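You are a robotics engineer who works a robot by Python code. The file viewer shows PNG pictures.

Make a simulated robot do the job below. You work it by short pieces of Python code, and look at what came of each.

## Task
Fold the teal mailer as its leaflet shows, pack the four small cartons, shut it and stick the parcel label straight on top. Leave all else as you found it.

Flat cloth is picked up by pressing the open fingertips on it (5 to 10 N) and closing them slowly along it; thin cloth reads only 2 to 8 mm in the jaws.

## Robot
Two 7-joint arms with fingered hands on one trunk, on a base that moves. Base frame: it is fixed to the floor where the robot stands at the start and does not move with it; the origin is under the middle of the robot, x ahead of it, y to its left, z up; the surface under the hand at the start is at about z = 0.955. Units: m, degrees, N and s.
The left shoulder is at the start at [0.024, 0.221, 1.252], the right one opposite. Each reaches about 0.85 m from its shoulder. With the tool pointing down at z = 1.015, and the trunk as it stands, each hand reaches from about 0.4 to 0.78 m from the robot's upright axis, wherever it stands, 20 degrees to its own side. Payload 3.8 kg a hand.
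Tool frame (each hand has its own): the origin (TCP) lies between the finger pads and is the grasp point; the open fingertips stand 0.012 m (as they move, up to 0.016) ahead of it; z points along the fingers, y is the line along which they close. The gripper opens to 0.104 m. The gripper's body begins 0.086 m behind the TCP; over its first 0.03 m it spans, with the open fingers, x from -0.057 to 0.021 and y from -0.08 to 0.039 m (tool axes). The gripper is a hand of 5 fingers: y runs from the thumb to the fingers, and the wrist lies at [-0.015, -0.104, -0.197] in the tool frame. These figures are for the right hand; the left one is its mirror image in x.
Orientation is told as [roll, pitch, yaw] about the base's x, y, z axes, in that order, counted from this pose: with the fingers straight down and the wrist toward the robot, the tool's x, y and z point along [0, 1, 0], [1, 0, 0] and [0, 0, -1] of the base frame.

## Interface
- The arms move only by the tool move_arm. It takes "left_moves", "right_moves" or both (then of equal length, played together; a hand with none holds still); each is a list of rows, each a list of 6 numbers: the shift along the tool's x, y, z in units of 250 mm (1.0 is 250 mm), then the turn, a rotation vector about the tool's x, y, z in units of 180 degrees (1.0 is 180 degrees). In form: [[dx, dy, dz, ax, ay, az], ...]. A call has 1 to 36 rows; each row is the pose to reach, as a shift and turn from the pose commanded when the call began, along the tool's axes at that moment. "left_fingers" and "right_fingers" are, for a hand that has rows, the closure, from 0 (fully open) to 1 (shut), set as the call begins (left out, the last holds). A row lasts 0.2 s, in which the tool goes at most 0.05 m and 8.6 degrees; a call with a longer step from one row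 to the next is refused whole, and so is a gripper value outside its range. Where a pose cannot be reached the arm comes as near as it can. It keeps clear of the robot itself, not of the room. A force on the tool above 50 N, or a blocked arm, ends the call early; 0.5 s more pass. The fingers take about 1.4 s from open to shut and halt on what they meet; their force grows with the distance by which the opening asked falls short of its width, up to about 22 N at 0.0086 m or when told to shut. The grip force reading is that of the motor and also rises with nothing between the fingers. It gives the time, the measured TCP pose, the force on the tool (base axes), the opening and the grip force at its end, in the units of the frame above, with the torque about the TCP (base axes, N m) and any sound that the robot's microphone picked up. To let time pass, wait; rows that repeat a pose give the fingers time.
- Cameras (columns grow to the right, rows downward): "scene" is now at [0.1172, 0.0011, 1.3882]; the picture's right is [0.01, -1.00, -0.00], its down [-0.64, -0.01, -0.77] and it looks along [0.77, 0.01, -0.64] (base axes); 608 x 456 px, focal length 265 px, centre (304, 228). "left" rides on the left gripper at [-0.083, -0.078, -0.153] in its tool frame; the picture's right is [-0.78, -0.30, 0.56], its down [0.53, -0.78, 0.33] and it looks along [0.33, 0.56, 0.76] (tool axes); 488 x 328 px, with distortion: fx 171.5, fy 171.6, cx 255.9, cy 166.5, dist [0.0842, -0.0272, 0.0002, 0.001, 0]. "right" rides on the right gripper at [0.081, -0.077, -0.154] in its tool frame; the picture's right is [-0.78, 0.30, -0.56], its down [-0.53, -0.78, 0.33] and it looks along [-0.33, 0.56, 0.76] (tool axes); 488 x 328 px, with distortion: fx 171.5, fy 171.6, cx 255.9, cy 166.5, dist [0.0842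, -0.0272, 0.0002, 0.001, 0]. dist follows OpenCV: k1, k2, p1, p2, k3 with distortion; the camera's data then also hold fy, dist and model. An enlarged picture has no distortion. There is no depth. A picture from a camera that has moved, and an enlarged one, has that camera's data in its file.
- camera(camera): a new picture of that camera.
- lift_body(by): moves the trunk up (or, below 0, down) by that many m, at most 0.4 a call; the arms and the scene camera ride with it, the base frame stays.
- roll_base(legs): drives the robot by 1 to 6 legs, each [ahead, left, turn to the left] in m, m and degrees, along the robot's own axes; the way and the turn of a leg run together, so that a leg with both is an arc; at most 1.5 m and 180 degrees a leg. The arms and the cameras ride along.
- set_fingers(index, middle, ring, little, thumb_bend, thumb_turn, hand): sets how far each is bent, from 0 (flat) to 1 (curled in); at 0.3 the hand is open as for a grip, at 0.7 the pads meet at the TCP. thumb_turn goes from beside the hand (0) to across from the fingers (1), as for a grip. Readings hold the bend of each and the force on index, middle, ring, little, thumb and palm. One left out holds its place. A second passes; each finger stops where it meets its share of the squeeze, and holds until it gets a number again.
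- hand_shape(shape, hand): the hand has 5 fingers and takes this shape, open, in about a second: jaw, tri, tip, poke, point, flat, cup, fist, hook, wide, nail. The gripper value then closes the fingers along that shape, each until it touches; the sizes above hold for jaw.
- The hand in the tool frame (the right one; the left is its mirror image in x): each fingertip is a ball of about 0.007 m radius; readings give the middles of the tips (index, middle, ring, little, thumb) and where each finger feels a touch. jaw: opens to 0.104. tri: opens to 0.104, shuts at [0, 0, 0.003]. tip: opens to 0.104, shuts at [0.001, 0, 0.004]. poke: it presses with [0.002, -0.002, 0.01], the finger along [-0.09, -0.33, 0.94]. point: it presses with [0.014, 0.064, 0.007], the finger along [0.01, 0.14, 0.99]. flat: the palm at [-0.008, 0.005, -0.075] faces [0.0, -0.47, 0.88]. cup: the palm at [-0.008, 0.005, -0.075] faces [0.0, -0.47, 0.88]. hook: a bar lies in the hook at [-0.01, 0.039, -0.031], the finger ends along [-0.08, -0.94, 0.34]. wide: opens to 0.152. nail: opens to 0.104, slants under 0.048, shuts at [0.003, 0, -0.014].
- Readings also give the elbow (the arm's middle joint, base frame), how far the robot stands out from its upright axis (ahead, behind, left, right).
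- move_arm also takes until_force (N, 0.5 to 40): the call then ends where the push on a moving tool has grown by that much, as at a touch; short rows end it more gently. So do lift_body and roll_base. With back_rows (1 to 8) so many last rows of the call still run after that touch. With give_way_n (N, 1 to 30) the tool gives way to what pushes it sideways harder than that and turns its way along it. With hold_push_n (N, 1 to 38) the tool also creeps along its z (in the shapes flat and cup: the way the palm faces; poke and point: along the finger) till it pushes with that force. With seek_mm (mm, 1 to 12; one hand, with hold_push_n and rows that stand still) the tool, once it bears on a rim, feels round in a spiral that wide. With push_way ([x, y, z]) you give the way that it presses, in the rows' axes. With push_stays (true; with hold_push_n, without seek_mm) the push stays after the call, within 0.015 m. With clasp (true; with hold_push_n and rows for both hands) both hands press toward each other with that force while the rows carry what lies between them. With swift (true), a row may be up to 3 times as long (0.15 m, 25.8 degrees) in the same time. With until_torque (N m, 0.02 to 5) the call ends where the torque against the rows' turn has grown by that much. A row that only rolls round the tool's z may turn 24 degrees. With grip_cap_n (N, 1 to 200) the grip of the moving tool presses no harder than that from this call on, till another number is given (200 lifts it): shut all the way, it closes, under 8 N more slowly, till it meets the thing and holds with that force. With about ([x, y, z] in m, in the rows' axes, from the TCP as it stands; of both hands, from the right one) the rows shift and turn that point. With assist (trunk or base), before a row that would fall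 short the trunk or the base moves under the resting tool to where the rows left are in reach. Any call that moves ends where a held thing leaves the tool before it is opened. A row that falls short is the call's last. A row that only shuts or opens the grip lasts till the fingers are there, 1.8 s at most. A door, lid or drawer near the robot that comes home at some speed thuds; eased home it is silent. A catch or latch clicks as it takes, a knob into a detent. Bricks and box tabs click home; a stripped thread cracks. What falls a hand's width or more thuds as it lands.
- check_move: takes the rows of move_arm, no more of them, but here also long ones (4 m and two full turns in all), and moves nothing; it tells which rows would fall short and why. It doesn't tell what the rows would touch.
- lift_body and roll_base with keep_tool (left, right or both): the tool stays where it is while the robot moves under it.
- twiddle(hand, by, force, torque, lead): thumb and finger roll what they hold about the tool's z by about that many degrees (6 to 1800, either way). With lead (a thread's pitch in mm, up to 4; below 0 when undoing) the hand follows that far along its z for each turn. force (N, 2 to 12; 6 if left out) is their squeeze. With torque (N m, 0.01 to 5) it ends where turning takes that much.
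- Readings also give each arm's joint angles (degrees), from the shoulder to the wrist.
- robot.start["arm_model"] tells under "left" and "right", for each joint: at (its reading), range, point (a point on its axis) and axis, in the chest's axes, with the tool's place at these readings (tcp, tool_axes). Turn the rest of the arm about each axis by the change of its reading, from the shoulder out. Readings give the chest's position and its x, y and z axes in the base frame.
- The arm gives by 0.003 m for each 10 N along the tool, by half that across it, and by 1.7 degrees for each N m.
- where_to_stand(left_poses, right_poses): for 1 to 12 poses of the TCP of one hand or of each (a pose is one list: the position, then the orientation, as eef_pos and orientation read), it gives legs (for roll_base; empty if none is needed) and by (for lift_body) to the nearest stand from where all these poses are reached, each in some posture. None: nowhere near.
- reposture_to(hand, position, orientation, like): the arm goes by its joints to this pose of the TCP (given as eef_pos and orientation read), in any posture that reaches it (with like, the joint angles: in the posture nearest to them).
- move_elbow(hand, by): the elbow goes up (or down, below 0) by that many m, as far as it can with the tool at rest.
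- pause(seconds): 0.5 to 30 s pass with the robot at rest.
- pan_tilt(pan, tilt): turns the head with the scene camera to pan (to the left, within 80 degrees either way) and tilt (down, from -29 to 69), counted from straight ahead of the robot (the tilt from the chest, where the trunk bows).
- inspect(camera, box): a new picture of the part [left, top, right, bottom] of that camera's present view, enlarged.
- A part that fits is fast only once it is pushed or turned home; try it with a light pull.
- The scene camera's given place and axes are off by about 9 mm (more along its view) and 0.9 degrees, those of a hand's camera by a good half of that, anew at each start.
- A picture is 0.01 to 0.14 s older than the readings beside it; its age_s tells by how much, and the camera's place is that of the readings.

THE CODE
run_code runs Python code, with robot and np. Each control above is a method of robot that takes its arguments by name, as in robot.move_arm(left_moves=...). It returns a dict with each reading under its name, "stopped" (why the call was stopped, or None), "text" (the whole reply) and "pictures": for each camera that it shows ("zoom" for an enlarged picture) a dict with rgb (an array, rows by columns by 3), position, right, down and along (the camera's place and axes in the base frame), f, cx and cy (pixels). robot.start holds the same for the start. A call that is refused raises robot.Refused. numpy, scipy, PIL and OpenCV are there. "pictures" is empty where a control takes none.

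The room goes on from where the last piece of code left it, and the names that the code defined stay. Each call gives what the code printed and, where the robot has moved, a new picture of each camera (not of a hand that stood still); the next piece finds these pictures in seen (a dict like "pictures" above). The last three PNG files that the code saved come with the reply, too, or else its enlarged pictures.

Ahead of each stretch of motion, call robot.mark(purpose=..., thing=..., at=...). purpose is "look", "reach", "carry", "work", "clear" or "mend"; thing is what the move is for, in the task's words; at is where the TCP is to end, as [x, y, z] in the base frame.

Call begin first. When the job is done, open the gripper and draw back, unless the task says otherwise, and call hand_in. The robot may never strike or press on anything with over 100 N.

Request:
begin()

```text
The code runs in /workdir/runs/start0.
time_s: 0.0
left_eef_pos: [0.5177, 0.1317, 1.1995]
left_orientation: [0.1, 0.0, 0.1]
left_wrist_force: [-0.2, 0.1, 0.5]
left_moment: [-0.01, -0.01, 0.0]
left_opening: 0.1036
left_grip_force: 0.1
left_shape: jaw
left_bend: [0.3, 0.3, 0.3, 0.3, 0.3, 0.97]
left_finger forces: [0.0, 0.1, 0.0, 0.0, 0.0, 0.0]
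left_fingertips: [[-0.0061, 0.058, 0.003], [0.0105, 0.0596, 0.004], [0.0285, 0.0598, 0.0008], [0.0437, 0.0566, -0.0191], [0.0002, -0.0597, 0.002]]
left_joint angles: [77.8, 36.0, -47.3, 105.7, 52.4, -104.4, 49.1]
left_elbow: [0.2693, 0.3731, 1.2091]
right_eef_pos: [0.4365, -0.2379, 1.2241]
right_orientation: [0.0, -0.1, 0.0]
right_wrist_force: [-0.6, -0.3, 1.1]
right_moment: [-0.03, -0.01, 0.02]
right_opening: 0.1034
right_grip_force: 0.0
right_shape: jaw
right_bend: [0.3, 0.3, 0.3, 0.3, 0.3, 0.97]
right_finger forces: [0.1, 0.1, 0.1, 0.1, 0.0, 0.0]
right_fingertips: [[0.005, 0.0572, 0.0036], [-0.0112, 0.0585, 0.004], [-0.0279, 0.0595, -0.0007], [-0.0426, 0.0571, -0.019], [0.0002, -0.0589, 0.0019]]
right_joint angles: [71.8, 59.8, -34.1, 122.3, -110.8, 104.6, -133.7]
right_elbow: [0.1821, -0.4631, 1.218]
trunk travel left (down, up): [-0.325, 0.131]
robot x, y, heading: [0.0012, -0.0002, -0.1]
stands out: [0.594, 0.316, 0.453, 0.544]
chest position: [-0.0171, -0.0007, 1.254]
chest axes: [[0.9989, 0.0, -0.0472], [0.0, 1.0, 0.0], [0.0472, 0.0, 0.9989]]
head pan, tilt: [0.7, 37.4]
at 0 s; pictures: scene, right, left
```

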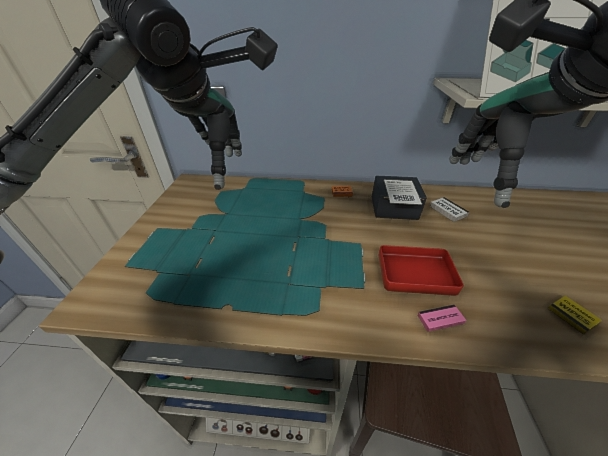

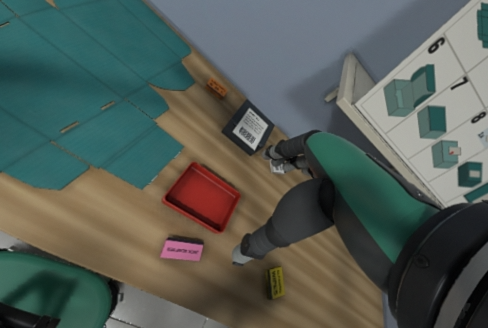

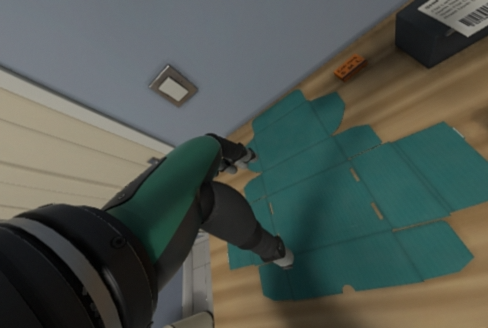

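```python
import time, json
from PIL import Image
print(robot.start.keys())
print(robot.start["arm_model"])
def save(p,name):
    Image.fromarray(p['rgb']).save(name)
r=robot.inspect(camera="scene",box=[110,160,390,330]); z=r['pictures']['zoom']; save(z,'a.png'); print(r['text']); print({k:v for k,v in z.items() if k!='rgb'}, z['rgb'].shape)
r=robot.inspect(camera="right",box=[340,0,488,230]); save(r['pictures']['zoom'],'b.png')
r=robot.inspect(camera="scene",box=[320,160,608,350]); save(r['pictures']['zoom'],'c.png')
```

```text
dict_keys(['stopped', 'text', 'time_s', 'left_eef_pos', 'left_orientation', 'left_wrist_force', 'left_moment', 'left_opening', 'left_grip_force', 'left_shape', 'left_bend', 'left_finger forces', 'left_fingertips', 'left_joint angles', 'left_elbow', 'right_eef_pos', 'right_orientation', 'right_wrist_force', 'right_moment', 'right_opening', 'right_grip_force', 'right_shape', 'right_bend', 'right_finger forces', 'right_fingertips', 'right_joint angles', 'right_elbow', 'trunk travel left (down, up)', 'robot x, y, heading', 'stands out', 'chest position', 'chest axes', 'head pan, tilt', 'pictures', 'arm_model'])
{'left': {'at': [77.84, 35.99, -47.34, 105.75, 52.39, -104.39, 49.11], 'range': [[-66.0, 170.0], [-23.0, 147.0], [-147.0, 147.0], [2.0, 144.0], [-164.0, 164.0], [-115.0, 115.0], [-172.0, 172.0]], 'point': [[0.0397, 0.1521, 0.0002], [0.0397, 0.2211, 0.0002], [0.109, 0.2726, -0.0147], [0.2874, 0.3751, -0.0326], [0.349, 0.3103, 0.0297], [0.4224, 0.147, 0.1627], [0.4576, 0.147, 0.1204]], 'axis': [[0.0, -1.0, 0.0], [0.2105, 0.0, 0.9776], [-0.791, -0.5876, 0.1703], [0.2345, -0.5483, -0.8027], [-0.3292, 0.7321, -0.5963], [-0.5815, -0.6548, -0.4829], [-0.6389, 0.0, 0.7693]], 'slides': [False, False, False, False, False, False, False], 'tcp': [0.5361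, 0.132, -0.0294], 'tool_axes': [[-0.0001, 1.0, -0.0001], [0.9989, 0.0001, 0.0472], [0.0472, -0.0001, -0.9989]]}, 'right': {'at': [71.75, 59.84, -34.05, 122.28, -110.84, 104.61, -133.7], 'range': [[-66.0, 170.0], [-23.0, 147.0], [-147.0, 147.0], [2.0, 144.0], [-164.0, 164.0], [-115.0, 115.0], [-172.0, 172.0]], 'point': [[0.0397, -0.152, 0.0003], [0.0397, -0.2211, 0.0003], [0.0815, -0.2968, -0.0135], [0.2003, -0.4652, -0.0268], [0.2607, -0.409, 0.0444], [0.3394, -0.2529, 0.183], [0.3746, -0.2529, 0.1407]], 'axis': [[0.0, -1.0, 0.0], [-0.3129, 0.0, -0.9498], [0.4771, -0.8647, -0.1572], [-0.5052, -0.4162, 0.756], [0.3531, 0.6997, 0.6211], [-0.5562, 0.6908, -0.4619], [0.6388, 0.0, -0.7693]], 'slides': [False, False, False, False, False, False, False], 'tcp': [0.4531, -0.238, -0.0091], 'tool_axes': [[0.0, 1.0, -0.0001], [0.9989, 0.0, 0.0472], [0.0472, -0.0001, -0.9989]]}}
2.17 times; it has an f, cx and cy of its own
{'position': array([1.1720e-01, 1.1000e-03, 1.3882e+00]), 'right': array([ 1.190e-02, -9.999e-01, -6.000e-04]), 'down': array([-0.6436, -0.0072, -0.7654]), 'along': array([ 0.7653,  0.0095, -0.6436]), 'f': 575.8, 'cx': 421.3, 'cy': 191.1, 'age_s': 0.036} (456, 608, 3)
at 0 s; pictures: a.png, b.png, c.png
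```

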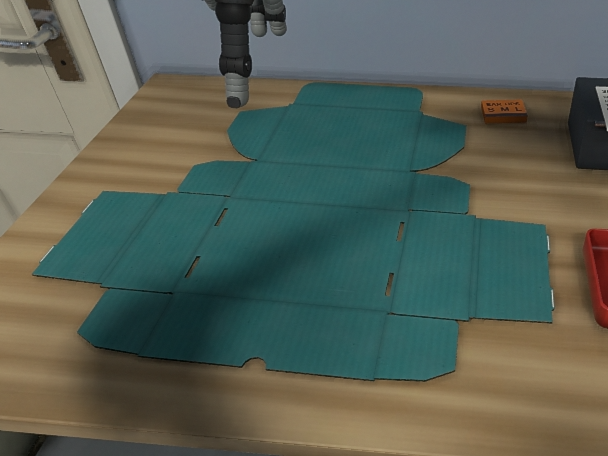

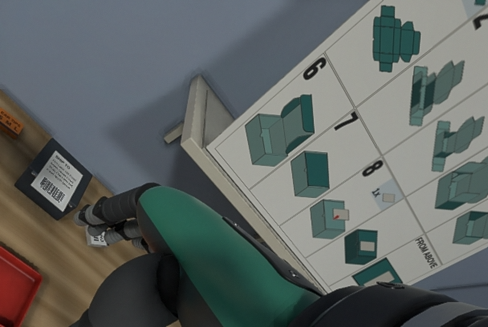

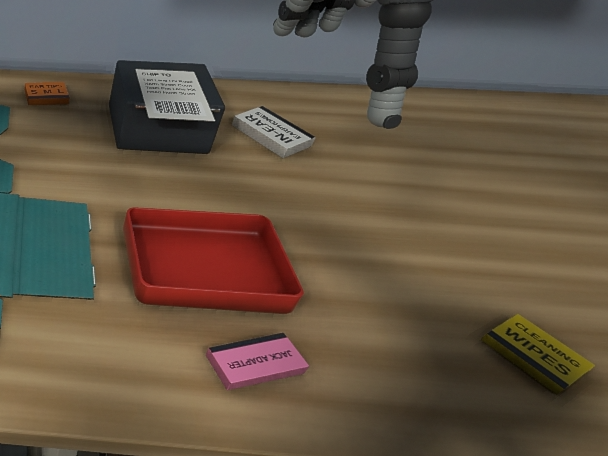

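```python
r=robot.inspect(camera="right",box=[400,0,488,110]); save(r['pictures']['zoom'],'a.png')
r=robot.inspect(camera="right",box=[400,90,488,200]); save(r['pictures']['zoom'],'b.png')
robot.mark(purpose="look",thing="leaflet",at=[0.4365,-0.2379,1.2241])
r=robot.pan_tilt(pan=-35,tilt=5); print(r['text'][-400:]); print(r['pictures'].keys())
r=robot.camera(camera="scene"); save(r['pictures']['scene'],'c.png')
```

```text
019]]
right_joint angles: [71.8, 59.8, -34.1, 122.3, -110.8, 104.6, -133.7]
right_elbow: [0.1821, -0.4631, 1.218]
trunk travel left (down, up): [-0.325, 0.131]
robot x, y, heading: [0.0012, -0.0002, -0.1]
stands out: [0.594, 0.316, 0.453, 0.544]
chest position: [-0.0171, -0.0008, 1.254]
chest axes: [[0.9989, 0.0, -0.0472], [0.0, 1.0, 0.0001], [0.0472, -0.0001, 0.9989]]
head pan, tilt: [-35.1, 4.9]
dict_keys([])
at 1 s; pictures: scene, a.png, b.png, c.png
```

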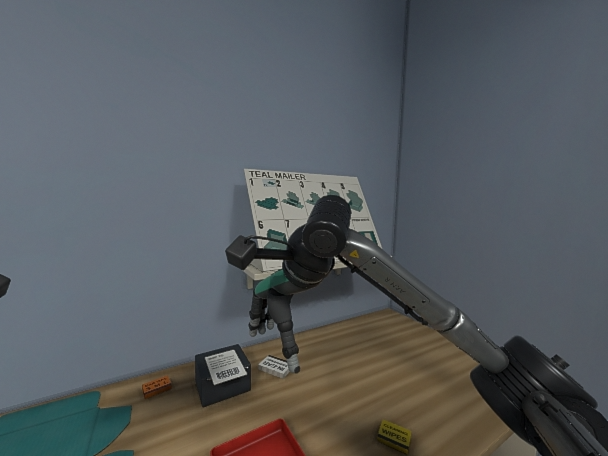

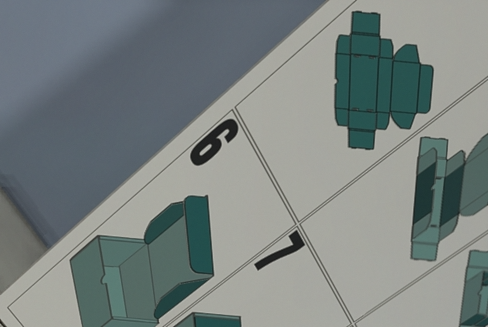

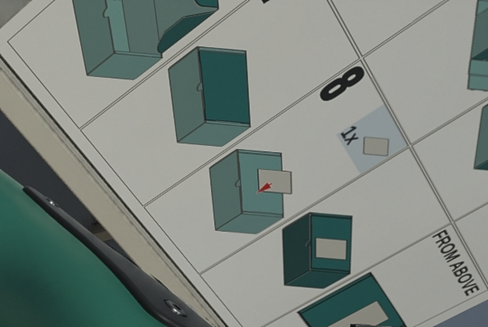

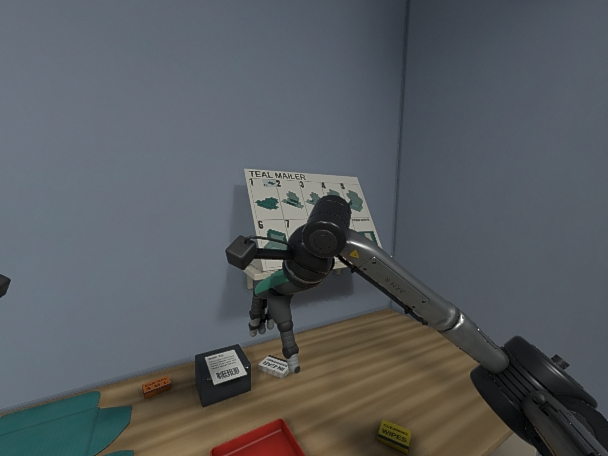

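```python
r=robot.inspect(camera="scene",box=[240,165,390,277]); save(r['pictures']['zoom'],'a.png')
r=robot.inspect(camera="scene",box=[240,165,320,225]); save(r['pictures']['zoom'],'b.png')
r=robot.inspect(camera="scene",box=[295,165,375,225]); save(r['pictures']['zoom'],'c.png')
```

```text
at 1 s; pictures: a.png, b.png, c.png
```

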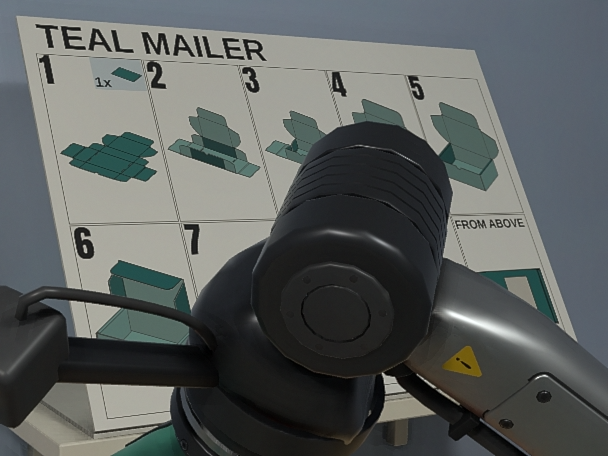

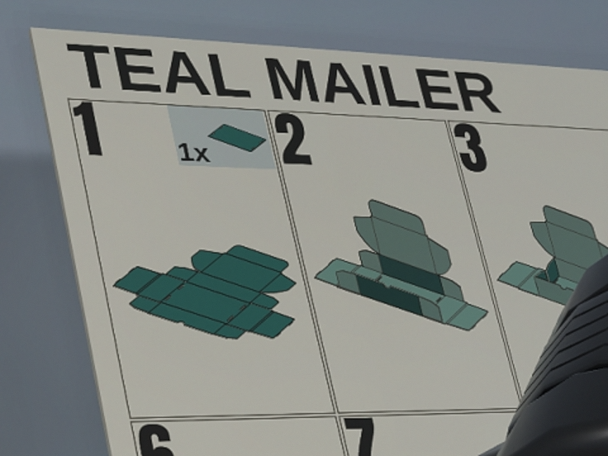

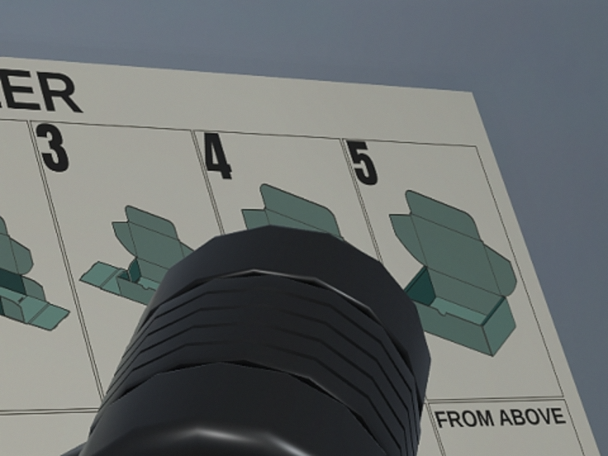

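```python
import cv2
from scipy.spatial.transform import Rotation as Rot
np.set_printoptions(precision=4,suppress=True,linewidth=160)
def ray(p,u,v):
    if 'dist' in p and p.get('dist') is not None:
        K=np.array([[p['f'],0,p['cx']],[0,p.get('fy',p['f']),p['cy']],[0,0,1]])
        x,y=cv2.undistortPoints(np.array([[[u,v]]],float),K,np.array(p['dist'],float))[0,0]
    else:
        x,y=(u-p['cx'])/p['f'],(v-p['cy'])/p['f']
    d=np.array(p['along'])+x*np.array(p['right'])+y*np.array(p['down'])
    return np.array(p['position'],float),d/np.linalg.norm(d)
def hit(p,u,v,z=0.955):
    o,d=ray(p,u,v); return o+d*(z-o[2])/d[2]
def proj(p,X):
    d=np.array(X,float)-p['position']
    x,y=d@p['right']/(d@p['along']),d@p['down']/(d@p['along'])
    if 'dist' in p and p.get('dist') is not None:
        k1,k2,p1,p2,k3=p['dist']; r2=x*x+y*y; g=1+k1*r2+k2*r2*r2+k3*r2**3
        x,y=x*g+2*p1*x*y+p2*(r2+2*x*x), y*g+p1*(r2+2*y*y)+2*p2*x*y
    return np.array([p['cx']+p['f']*x,p['cy']+p.get('fy',p['f'])*y])
robot.mark(purpose="look",thing="mailer",at=[0.4365,-0.2379,1.2241])
robot.pan_tilt(pan=12,tilt=45)
S0=robot.camera(camera="scene")['pictures']['scene']
print({k:v for k,v in S0.items() if k!='rgb'})
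print({k:v for k,v in robot.start['pictures']['left'].items() if k!='rgb'})
```

```text
{'position': array([0.108 , 0.0188, 1.376 ]), 'right': array([ 0.2092, -0.9778, -0.0099]), 'down': array([-0.7246, -0.1482, -0.6731]), 'along': array([ 0.6567,  0.148 , -0.7395]), 'f': 265.2, 'cx': 304.0, 'cy': 228.0, 'age_s': 0.026}
{'position': array([0.441 , 0.0491, 1.3533]), 'right': array([-0.2959, -0.7773, -0.5552]), 'down': array([-0.7773,  0.5338, -0.3331]), 'along': array([ 0.5553,  0.333 , -0.7621]), 'f': 171.5, 'cx': 255.9, 'cy': 166.5, 'fy': 171.6, 'dist': array([ 0.0842, -0.0272,  0.0002,  0.001 ,  0.    ]), 'model': 'radial', 'age_s': 0.027}
at 3 s; pictures: scene
```

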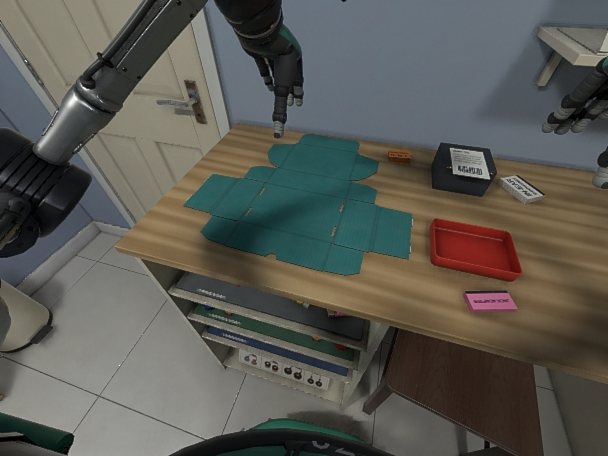

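```python
def projN(p,X):
    d=X-np.array(p['position'])
    w=d@p['along']; x=d@p['right']/w; y=d@p['down']/w
    if p.get('dist') is not None:
        k1,k2,p1,p2,k3=p['dist']; r2=x*x+y*y; g=1+k1*r2+k2*r2*r2+k3*r2**3
        x,y=x*g+2*p1*x*y+p2*(r2+2*x*x), y*g+p1*(r2+2*y*y)+2*p2*x*y
    return p['cx']+p['f']*x, p['cy']+p.get('fy',p['f'])*y, w
def topview(ps,x0,x1,y0,y1,z=0.955,res=0.0005,grid=0.05,gain=1.0):
    xs=np.arange(x1,x0,-res); ys=np.arange(y1,y0,-res)
    X=np.stack(list(np.meshgrid(xs,ys,indexing='ij'))+[np.full((len(xs),len(ys)),z)],-1)
    out=np.zeros(X.shape,np.uint8)
    for p in ps:
        u,v,w=projN(p,X)
        h,wd=p['rgb'].shape[:2]
        m=(u>1)&(u<wd-2)&(v>1)&(v<h-2)&(w>0)
        im=cv2.remap(np.ascontiguousarray(p['rgb']),(u-0.5).astype(np.float32),(v-0.5).astype(np.float32),cv2.INTER_CUBIC)
        out[m]=im[m]
    out=np.clip(out.astype(float)*gain,0,255).astype(np.uint8)
    if grid:
        for x in np.arange(np.ceil(x0/grid)*grid,x1,grid):
            i=int(round((x1-x)/res)); 
            cv2.line(out,(0,i),(12,i),(255,255,0),1); cv2.putText(out,'%.2f'%x,(14,i+4),0,0.4,(255,255,0),1)
            for y in np.arange(np.ceil(y0/grid)*grid,y1,grid):
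                j=int(round((y1-y)/res)); cv2.drawMarker(out,(j,i),(255,255,0),0,5,1)
        for y in np.arange(np.ceil(y0/grid)*grid,y1,grid):
            j=int(round((y1-y)/res)); cv2.putText(out,'%.2f'%y,(j-14,12),0,0.4,(255,255,0),1)
    return out
def zoom(cam,box): return robot.inspect(camera=cam,box=[int(b) for b in box])['pictures']['zoom']
Z0=[zoom('scene',[x,y,x+100,y+75]) for x in (170,250,330) for y in (120,170,215)]
T=topview([S0]+Z0,0.30,0.82,-0.16,0.42,gain=1.5)
Image.fromarray(T).save('a.png'); print(T.shape)
L0=robot.camera(camera='left')['pictures']['left']
ZL0=[zoom('left',[x,y,x+120,y+80]) for x in (220,300,368) for y in (80,140,190,245)]
T2=topview([L0]+ZL0,0.30,0.82,-0.16,0.42,gain=1.5)
Image.fromarray(T2).save('b.png')
```

```text
(1040, 1160, 3)
at 3 s; pictures: a.png, b.png
```

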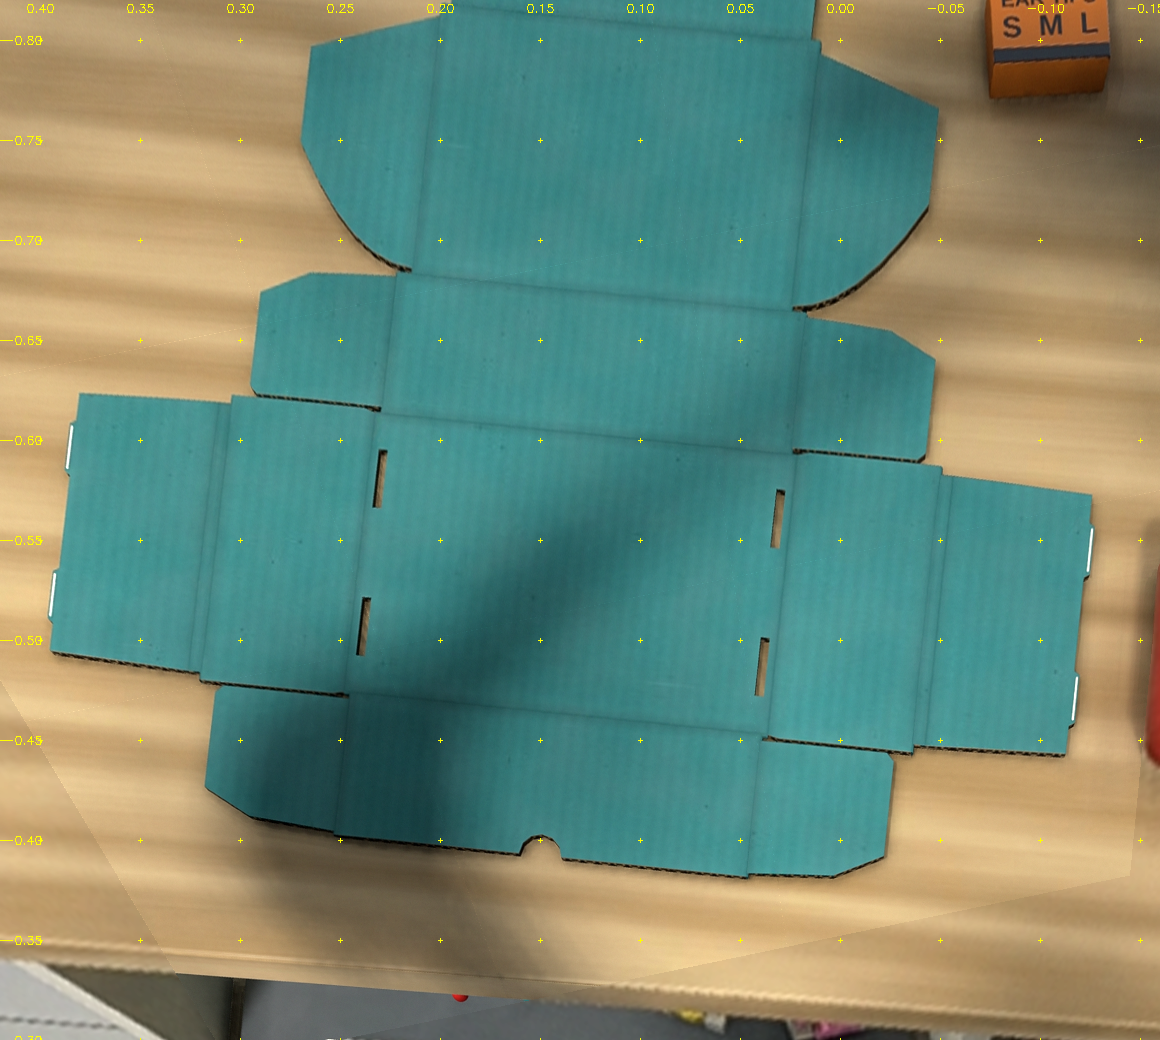

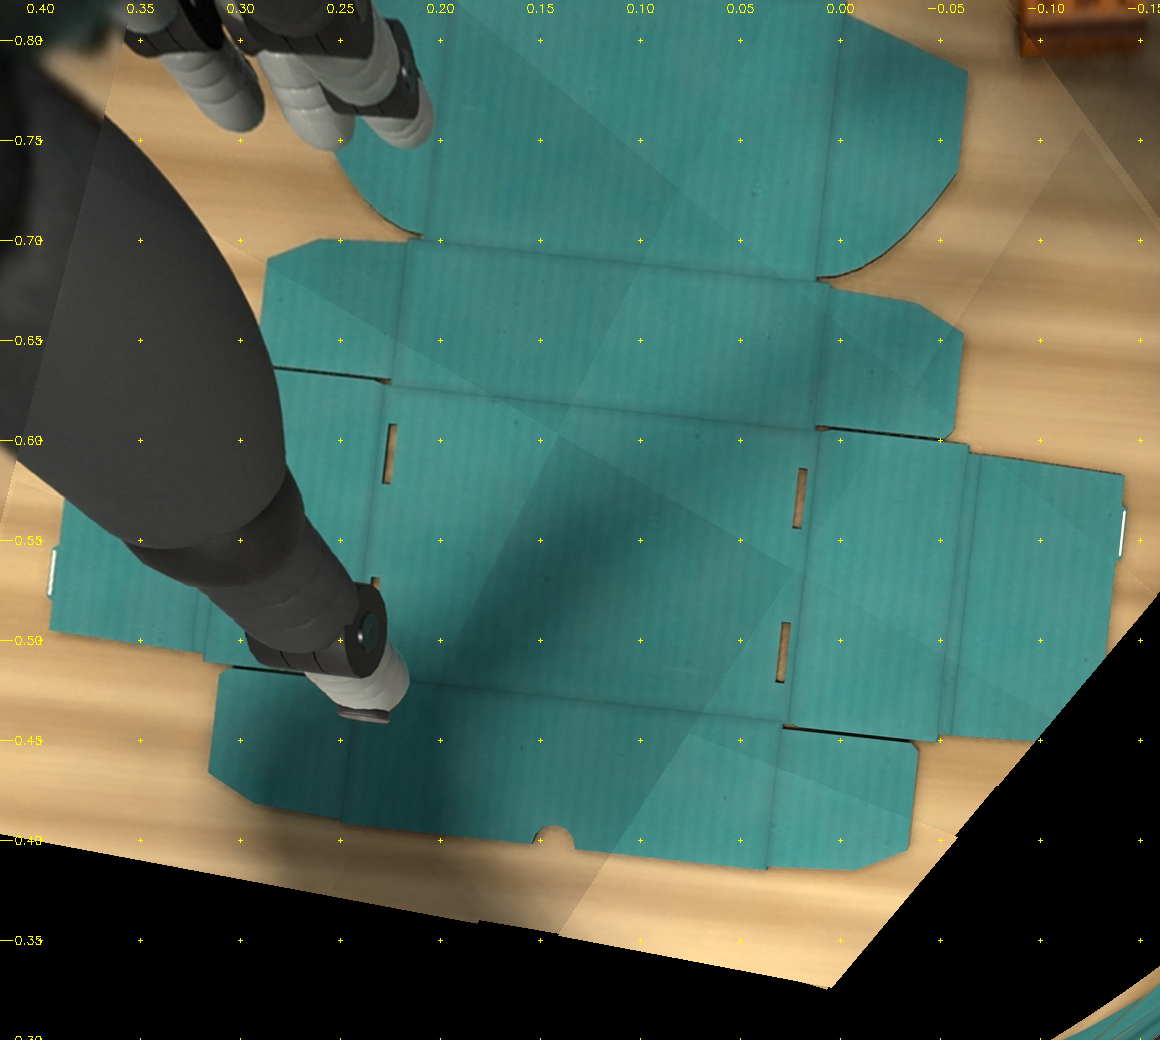

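```python
save(zoom('scene',[175,160,277,236]),'a.png')
save(zoom('scene',[325,195,427,281]),'b.png')
save(zoom('scene',[260,115,390,205]),'c.png')
```

```text
at 3 s; pictures: a.png, b.png, c.png
```

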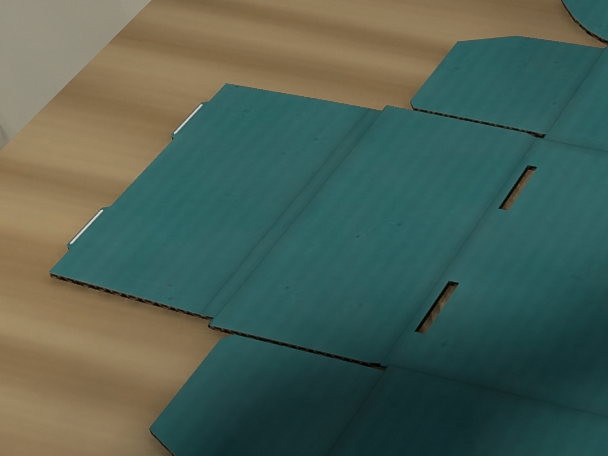

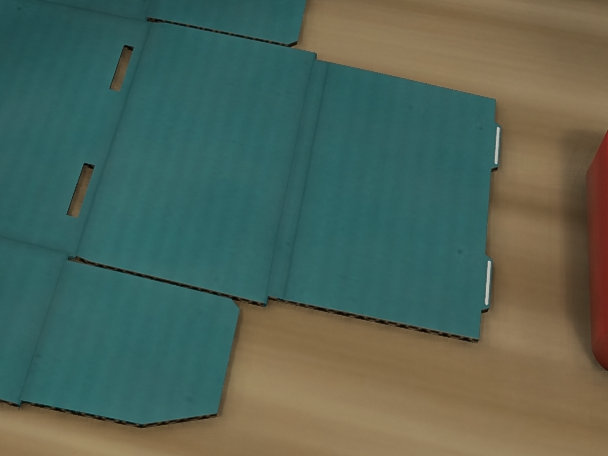

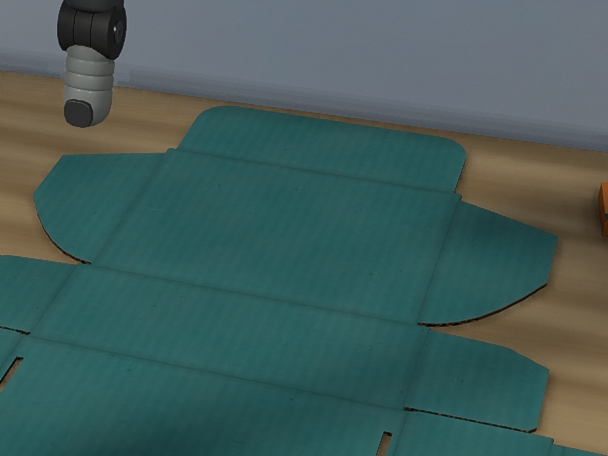

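```python
a=zoom('scene',[245,75,325,145]); b=zoom('scene',[528,85,608,195])
c=zoom('left',[205,120,305,290]); d=zoom('left',[255,235,315,285]); e=zoom('left',[205,125,275,185]); f_=zoom('right',[215,225,275,275])
Image.fromarray(np.hstack([a['rgb'],b['rgb']])).save('a.png')
im=np.vstack([np.hstack([c['rgb'],d['rgb']]),np.hstack([e['rgb'],f_['rgb']])])
Image.fromarray(np.clip(im*1.5,0,255).astype(np.uint8)).save('b.png')
ZF=dict(a=a,b=b,c=c,d=d,e=e,f=f_)
R0=robot.camera(camera='right')['pictures']['right']
ZR0=[zoom('right',[x,y,x+120,y+80]) for x in (0,100,200) for y in (0,65,130,195,245)]
T3=topview([R0]+ZR0,0.30,0.92,-0.6,0.30,gain=1.5,res=0.00075)
Image.fromarray(T3).save('c.png')
```

```text
at 3 s; pictures: a.png, b.png, c.png
```

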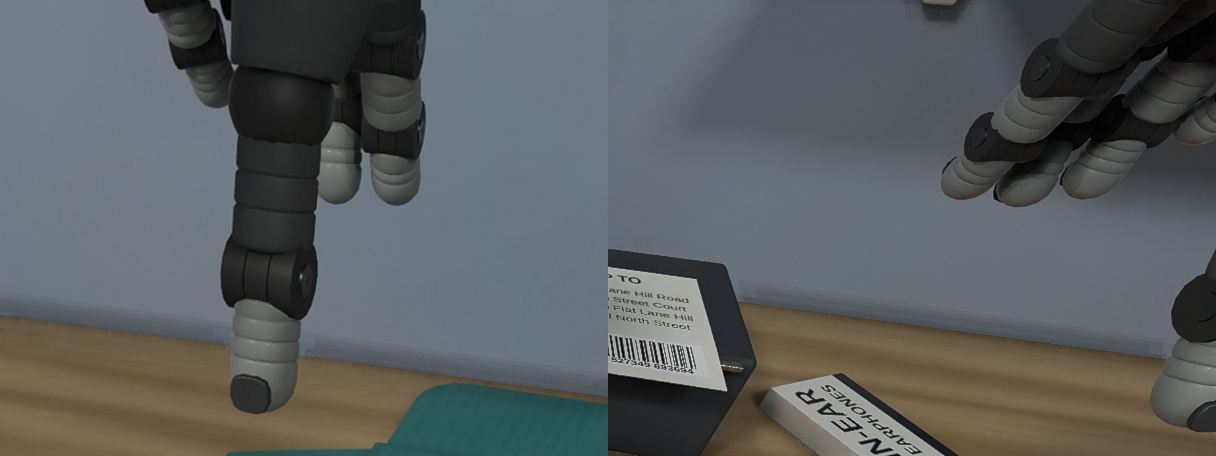

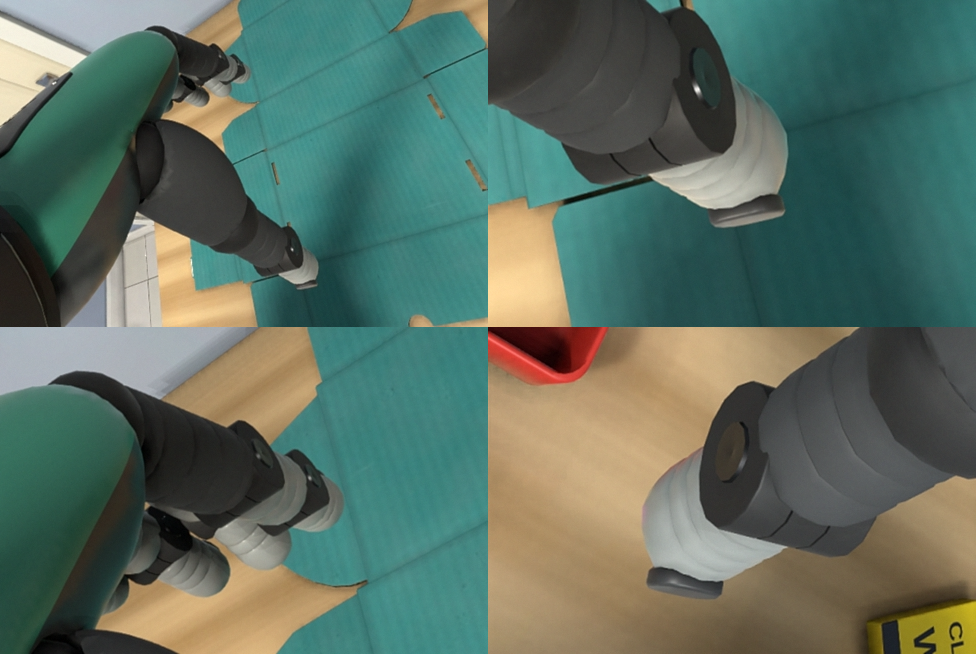

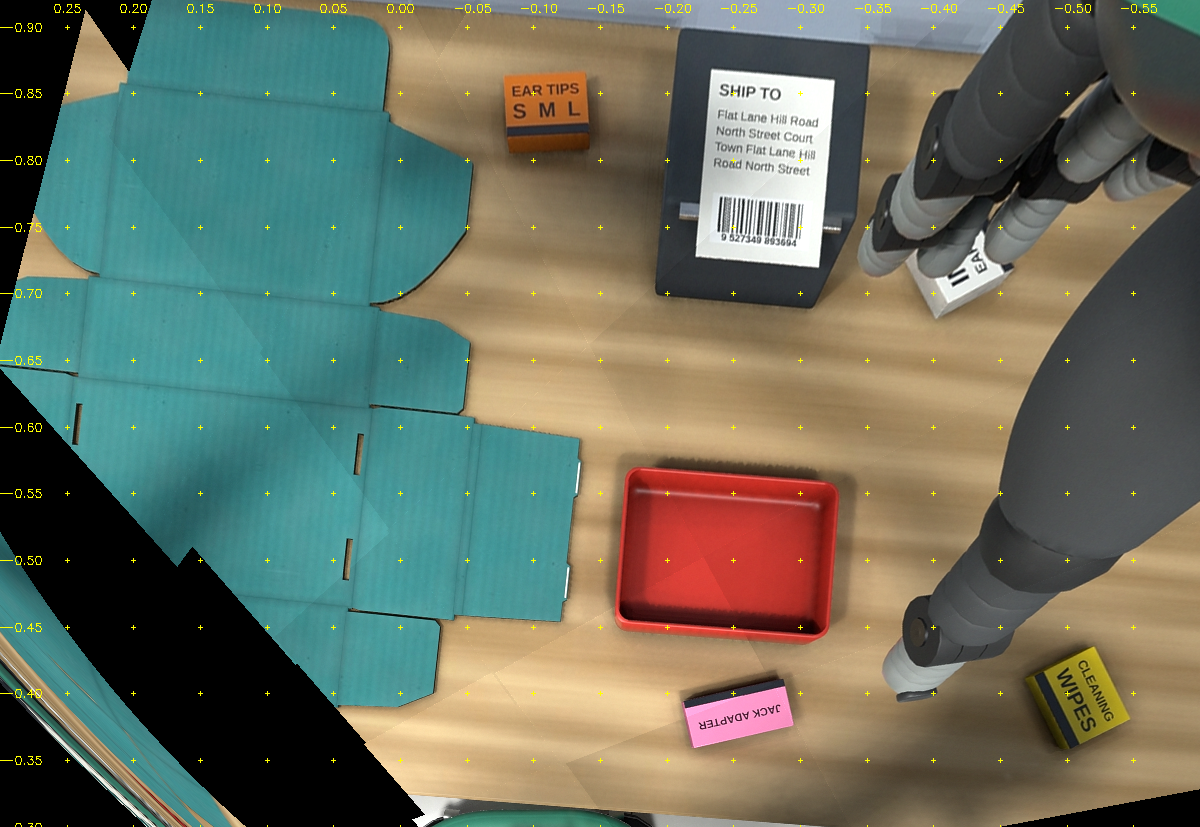

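```python
def tealmask(T):
    T=T.astype(np.float32)
    s=(T[...,1]-T[...,0])/(T[...,1]+T[...,0]+8)
    return np.clip((s-0.05)/0.25,0,1).astype(np.float32)
X0,X1,Y0,Y1,RES=0.30,0.92,-0.18,0.44,0.0005
TS=topview([S0]+Z0+[zoom('scene',[260,115,360,190]),zoom('scene',[300,115,400,190])],X0,X1,Y0,Y1,grid=0)
TL=topview([L0]+ZL0,X0,X1,Y0,Y1,grid=0); TR=topview([R0]+ZR0,X0,X1,Y0,Y1,grid=0)
def w2p(x,y): return np.array([(Y1-y)/RES,(X1-x)/RES])
def p2w(u,v): return np.array([X1-v*RES,Y1-u*RES,0.955])
# anchors, from the first rectified scene picture
anc=[(79,393),(51,651),(232,396),(200,680),(380,480),(364,626),(778,520),(762,667),(942,467),(1092,495),(1066,753),(913,752),(893,757),(885,855),(835,875),(541,840),(206,787),(253,817),(261,292),(310,273),(935,360),(891,331),(938,108),(928,207),(820,45),(311,46),(795,308),(795,452),(925,455),(405,270),(378,408)]
ancw=[(0.82-v*0.0005,0.42-u*0.0005) for u,v in anc]
MS,ML,MR=tealmask(TS),tealmask(TL),tealmask(TR)
def match(MA,MB,c,h=36,s=70):
    u,v=np.round(c).astype(int)
    A=MA[v-h:v+h,u-h:u+h]
    v0,u0=max(v-h-s,0),max(u-h-s,0)
    B=MB[v0:v+h+s,u0:u+h+s]
    R=cv2.matchTemplate(cv2.GaussianBlur(B,(0,0),1),cv2.GaussianBlur(A,(0,0),1),cv2.TM_CCOEFF_NORMED)
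    j,i=np.unravel_index(R.argmax(),R.shape)
    return np.array([u,v],float),np.array([u0+i+h,v0+j+h],float),R.max()
M=[]
for k,(x,y) in enumerate(ancw):
    a,bl,ql=match(MS,ML,w2p(x,y)); _,br,qr=match(MS,MR,w2p(x,y))
    M.append((a,bl,ql,br,qr)); print(k,np.round([x,y],3),bl-a,round(ql,2),br-a,round(qr,2))
```

```text
0 [0.624 0.38 ] [-36.  70.] 0.08 [ 28. -50.] 0.32
1 [0.494 0.394] [-31.  20.] 1.0 [-34.   3.] 1.0
2 [0.622 0.304] [ 3. 28.] 0.89 [-29.  10.] 1.0
3 [0.48 0.32] [-34.  19.] 1.0 [-57. -70.] 0.7
4 [0.58 0.23] [ 10. -25.] 0.98 [-66.  37.] 1.0
5 [0.507 0.238] [-54.   2.] 1.0 [36. 18.] 1.0
6 [0.56  0.031] [ 22. -21.] 0.99 [  1. -38.] 0.98
7 [0.486 0.039] [ 21. -16.] 0.99 [  0. -29.] 0.98
8 [ 0.586 -0.051] [ 27. -22.] 1.0 [  9. -40.] 0.99
9 [ 0.572 -0.126] [ 32. -20.] 1.0 [57. 68.] 1.0
10 [ 0.443 -0.113] [ 70. -46.] 1.0 [-47.  26.] 1.0
11 [ 0.444 -0.037] [ 24. -10.] 1.0 [23. 64.] 1.0
12 [ 0.441 -0.027] [ 24. -10.] 0.99 [  7. -22.] 0.99
13 [ 0.392 -0.023] [ 67. -12.] 1.0 [-3. 42.] 1.0
14 [0.382 0.003] [-56.  51.] 1.0 [-63.  62.] 1.0
15 [0.4   0.149] [13. -9.] 1.0 [59. 12.] 1.0
16 [0.426 0.317] [37. 61.] 1.0 [-40.  38.] 1.0
17 [0.411 0.294] [34. 39.] 1.0 [-66.  30.] 1.0
18 [0.674 0.29 ] [-40.  -8.] 1.0 [ -1. -68.] 0.98
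19 [0.684 0.265] [  8. -33.] 1.0 [-15. -59.] 0.96
20 [ 0.64  -0.048] [ 28. -26.] 1.0 [ 10. -47.] 1.0
21 [ 0.654 -0.026] [ 25. -28.] 1.0 [  5. -50.] 1.0
22 [ 0.766 -0.049] [ 29. -37.] 1.0 [50. 28.] 1.0
23 [ 0.716 -0.044] [ 28. -32.] 1.0 [21. 15.] 1.0
24 [0.798 0.01 ] [ 25. -40.] 1.0 [  4. -70.] 0.99
25 [0.797 0.264] [ 0. 49.] 1.0 [-35. -62.] 1.0
26 [0.666 0.022] [ 24. -29.] 1.0 [  2. -52.] 0.99
27 [0.594 0.022] [ 23. -23.] 0.89 [  2. -42.] 0.91
28 [ 0.592 -0.043] [ 27. -22.] 0.99 [  9. -41.] 0.99
29 [0.685 0.217] [ 12. -33.] 1.0 [-24. -58.] 1.0
30 [0.616 0.231] [ 12. -27.] 0.84 [-23. -48.] 0.87
at 3 s; pictures: 063_zoom.png, 064_zoom.png
```

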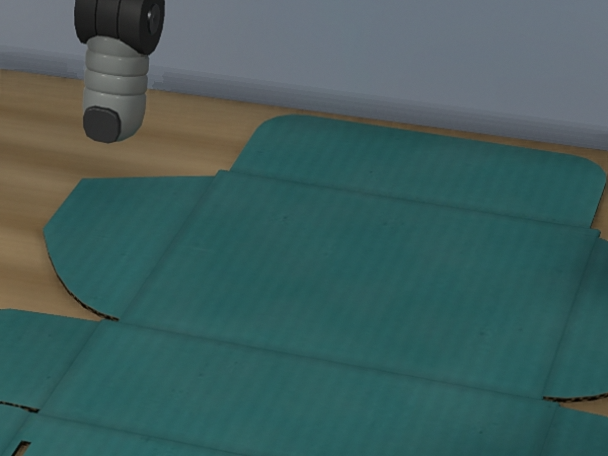

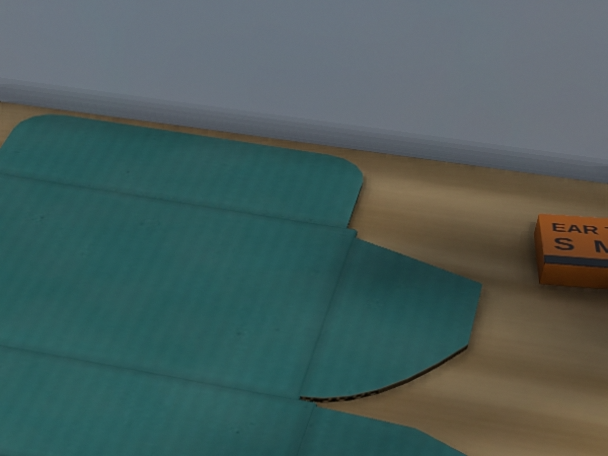

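```python
from scipy.optimize import least_squares
gl=[4,6,7,8,9,11,12,15,19,20,21,22,23,24,26,27,28,29,30]; gr=[6,7,8,12,19,20,21,26,27,28,29,30]
def Rcam(p): return np.stack([p['right'],p['down'],p['along']],1).astype(float)
def ncoord(p,X):
    d=Rcam(p).T@(np.array(X)-p['position']); return d[:2]/d[2]
def npx(p,u,v):
    o,d=ray(p,u,v); d=Rcam(p).T@d; return d[:2]/d[2]
R0T=np.array([[0,1,0],[1,0,0],[0,0,-1]],float).T
def Rtool(o): return Rot.from_euler('xyz',o,degrees=True).as_matrix()@R0T
st=robot.start
def tipw(r,h,i): return np.array(r[h+'_eef_pos'])+Rtool(r[h+'_orientation'])@np.array(r[h+'_fingertips'][i])
OBS=[] # cam,pic,norm coords,point id or fixed xyz,sigma
for k in gl:
    OBS.append(('scene',S0,ncoord(S0,p2w(*M[k][0])),('m',k),0.001))
    OBS.append(('left',L0,ncoord(L0,p2w(*M[k][1])),('m',k),0.0012))
    if k in gr: OBS.append(('right',R0,ncoord(R0,p2w(*M[k][3])),('m',k),0.0012))
for pic,uv,h,i in [(ZF['a'],(263,381),'left',4),(ZF['a'],(396,181),'left',0),(ZF['a'],(337,181),'left',1),(ZF['b'],(358,176),'right',0),(ZF['b'],(412,183),'right',1),(ZF['b'],(479,175),'right',2),(ZF['b'],(577,396),'right',4)]:
    OBS.append(('scene',pic,npx(pic,*uv),tipw(st,h,i),0.003)); print(h,i,proj(pic,tipw(st,h,i)),uv)
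for cam,pic,h,i in [('left',ZF['d'],'left',4),('left',ZF['e'],'left',0),('left',ZF['e'],'left',1),('right',ZF['f'],'right',4)]:
    print(cam,i,proj(pic,tipw(st,h,i)),pic['f']*0.007/np.linalg.norm(tipw(st,h,i)-pic['position']))
CAL={c:np.zeros(6) for c in ('scene','left','right')}
def fix(p,cam,cal=None):
    c=(cal or CAL)[cam]; R=Rcam(p); q=dict(p)
    q['position']=np.array(p['position'])+R@c[:3]; R2=R@Rot.from_rotvec(c[3:]).as_matrix()
    q['right'],q['down'],q['along']=R2[:,0],R2[:,1],R2[:,2]; return q
def solve(OBS,ztop=(0.957,0.01),free=None):
    ids=sorted({o[3] for o in OBS if isinstance(o[3],tuple)},key=str)
    x0=[0]*18+[ztop[0]]; idx={}
    for i in ids:
        o=[o for o in OBS if isinstance(o[3],tuple) and o[3]==i][0]
        d=Rcam(o[1])@np.r_[o[2],1]; P=o[1]['position']+d*(0.957-o[1]['position'][2])/d[2]
        idx[i]=len(x0); x0+=list(P[:2]) if i[0]=='m' else list(P)
    def res(x):
        cal={'scene':x[:6],'left':x[6:12],'right':x[12:18]}; r=[]
        for cam,p,n,i,s in OBS:
            if isinstance(i,tuple): P=np.r_[x[idx[i]:idx[i]+2],x[18]] if i[0]=='m' else x[idx[i]:idx[i]+3]
            else: P=i
            r+=list((ncoord(fix(p,cam,cal),P)-n)/s)
        r+=list(x[:6]/np.array([.005,.005,.008,.009,.009,.009]))+list(x[6:12]/np.array([.003,.003,.005,.005,.005,.005]))+list(x[12:18]/np.array([.003,.003,.005,.005,.005,.005]))+[(x[18]-ztop[0])/ztop[1]]
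        return np.array(r)
    s=least_squares(res,np.array(x0,float),loss='soft_l1',f_scale=2,x_scale=0.01)
    x=s.x; cov=np.linalg.inv(s.jac.T@s.jac)
    print('rms',np.sqrt(np.mean(s.fun[:-19]**2)),'z',x[18],'+-',np.sqrt(cov[18,18]))
    cal={'scene':x[:6],'left':x[6:12],'right':x[12:18]}
    for k in cal: print(k,cal[k][:3]*1000,np.degrees(cal[k][3:]))
    return cal,x,idx,s
CAL,xs_,idx_,s_=solve(OBS)
```

```text
left 4 [265.7887 311.2648] (263, 381)
left 0 [409.1838 109.9778] (396, 181)
left 1 [349.6418 107.0255] (337, 181)
right 0 [438.3988 135.8183] (358, 176)
right 1 [496.2655 139.8417] (412, 183)
right 2 [570.8966 127.6728] (479, 175)
right 4 [689.7945 359.1614] (577, 396)
left 4 [178.8838 165.4935] 46.56723478448488
left 0 [277.7338 176.5285] 29.812174733209922
left 1 [226.3027 211.0458] 28.780468041946556
right 4 [188.444  223.4485] 46.59873554711025
rms 1.0870548373743067 z 0.9582845488292848 +- 0.003827711544593708
scene [  0.9729  -3.2602 -19.6974] [0.5627 0.2532 0.2886]
left [-7.4481 -0.2354 -4.2961] [ 0.1241 -0.3098  0.1257]
right [ 0.6764  2.9995 -0.8817] [-0.2826  0.0033  0.0615]
at 3 s; pictures: none, as the robot has not moved
```

```python
for cam,pic,uv,h,i in [('left',ZF['d'],(252,160),'left',4),('left',ZF['e'],(315,174),'left',0),('left',ZF['e'],(262,213),'left',1),('right',ZF['f'],(201,194),'right',4)]:
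    print(proj(fix(pic,cam),tipw(st,h,i)),uv)
    OBS.append((cam,pic,npx(pic,*uv),tipw(st,h,i),0.005))
CAL,xs_,idx_,s_=solve(OBS)
ZT=xs_[18]
ZS1=[zoom('scene',[260,115,360,190]),zoom('scene',[300,115,400,190])]
T=topview([fix(p,'scene') for p in [S0]+Z0+ZS1],0.30,0.92,-0.18,0.44,z=ZT,gain=1.5)
Image.fromarray(T).save('a.png')
```

```text
[238.3324 153.7723] (252, 160)
[314.9227 180.5486] (315, 174)
[263.5527 214.4737] (262, 213)
[184.9823 190.2947] (201, 194)
rms 1.084210056039524 z 0.9579387982218925 +- 0.0017724460308996795
scene [  0.2657  -4.1658 -19.8869] [0.4635 0.278  0.3668]
left [-8.7914 -0.0524 -2.9187] [ 0.1157 -0.0872  0.182 ]
right [-0.887   3.1249 -0.2792] [-0.2963  0.0406  0.1349]
at 3 s; pictures: a.png
```

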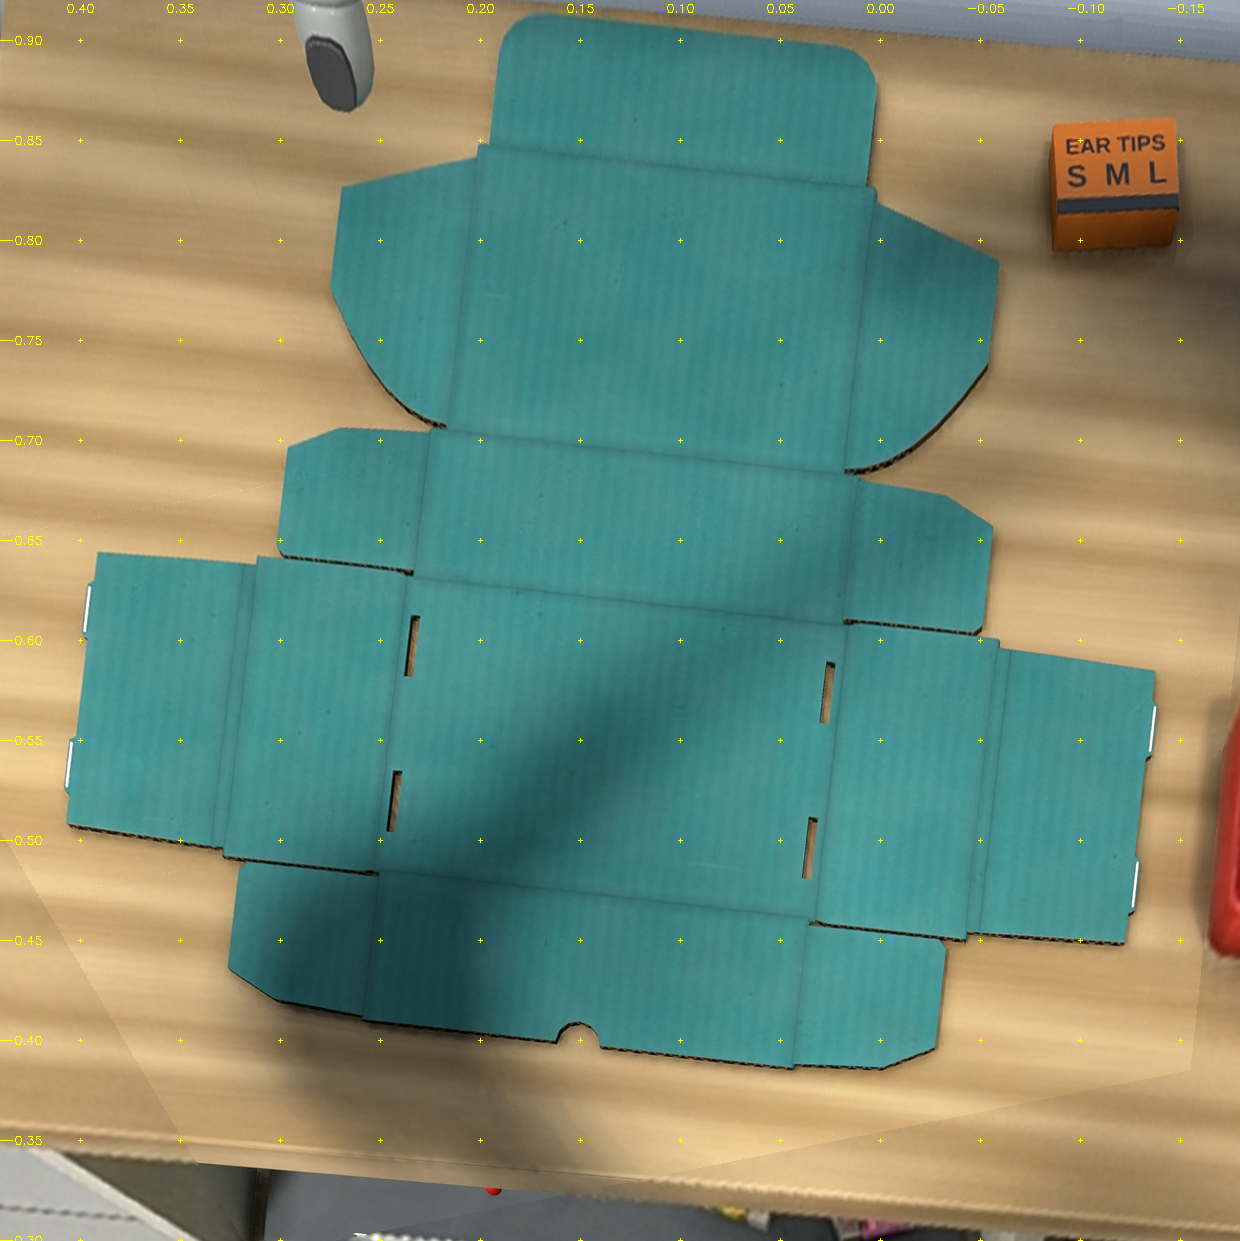

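```python
class Fr:
    def __init__(s,x,y,yaw,z=0.955):
        s.o=np.array([x,y,z]); s.yaw=yaw; s.R=Rot.from_euler('z',yaw,degrees=True).as_matrix()
    def w(s,p): return s.o+np.array(p,float)@s.R.T
    def l(s,p): return (np.array(p,float)-s.o)@s.R
B=Fr(0.5465,0.1345,-6.4)
def boxview(ps,B,x0,x1,y0,y1,z=0.002,res=0.0005,grid=0.02,gain=1.5):
    qs=[]
    for p in ps:
        q=dict(p); q['position']=B.l(p['position'])
        for k in ('right','down','along'): q[k]=np.array(p[k])@B.R
        qs.append(q)
    return topview(qs,x0,x1,y0,y1,z=z,res=res,grid=grid,gain=gain)
Image.fromarray(boxview([fix(p,'scene') for p in [S0]+Z0+ZS1],B,-0.22,0.40,-0.30,0.30,z=ZT-0.955)).save('a.png')
```

```text
at 3 s; pictures: a.png
```

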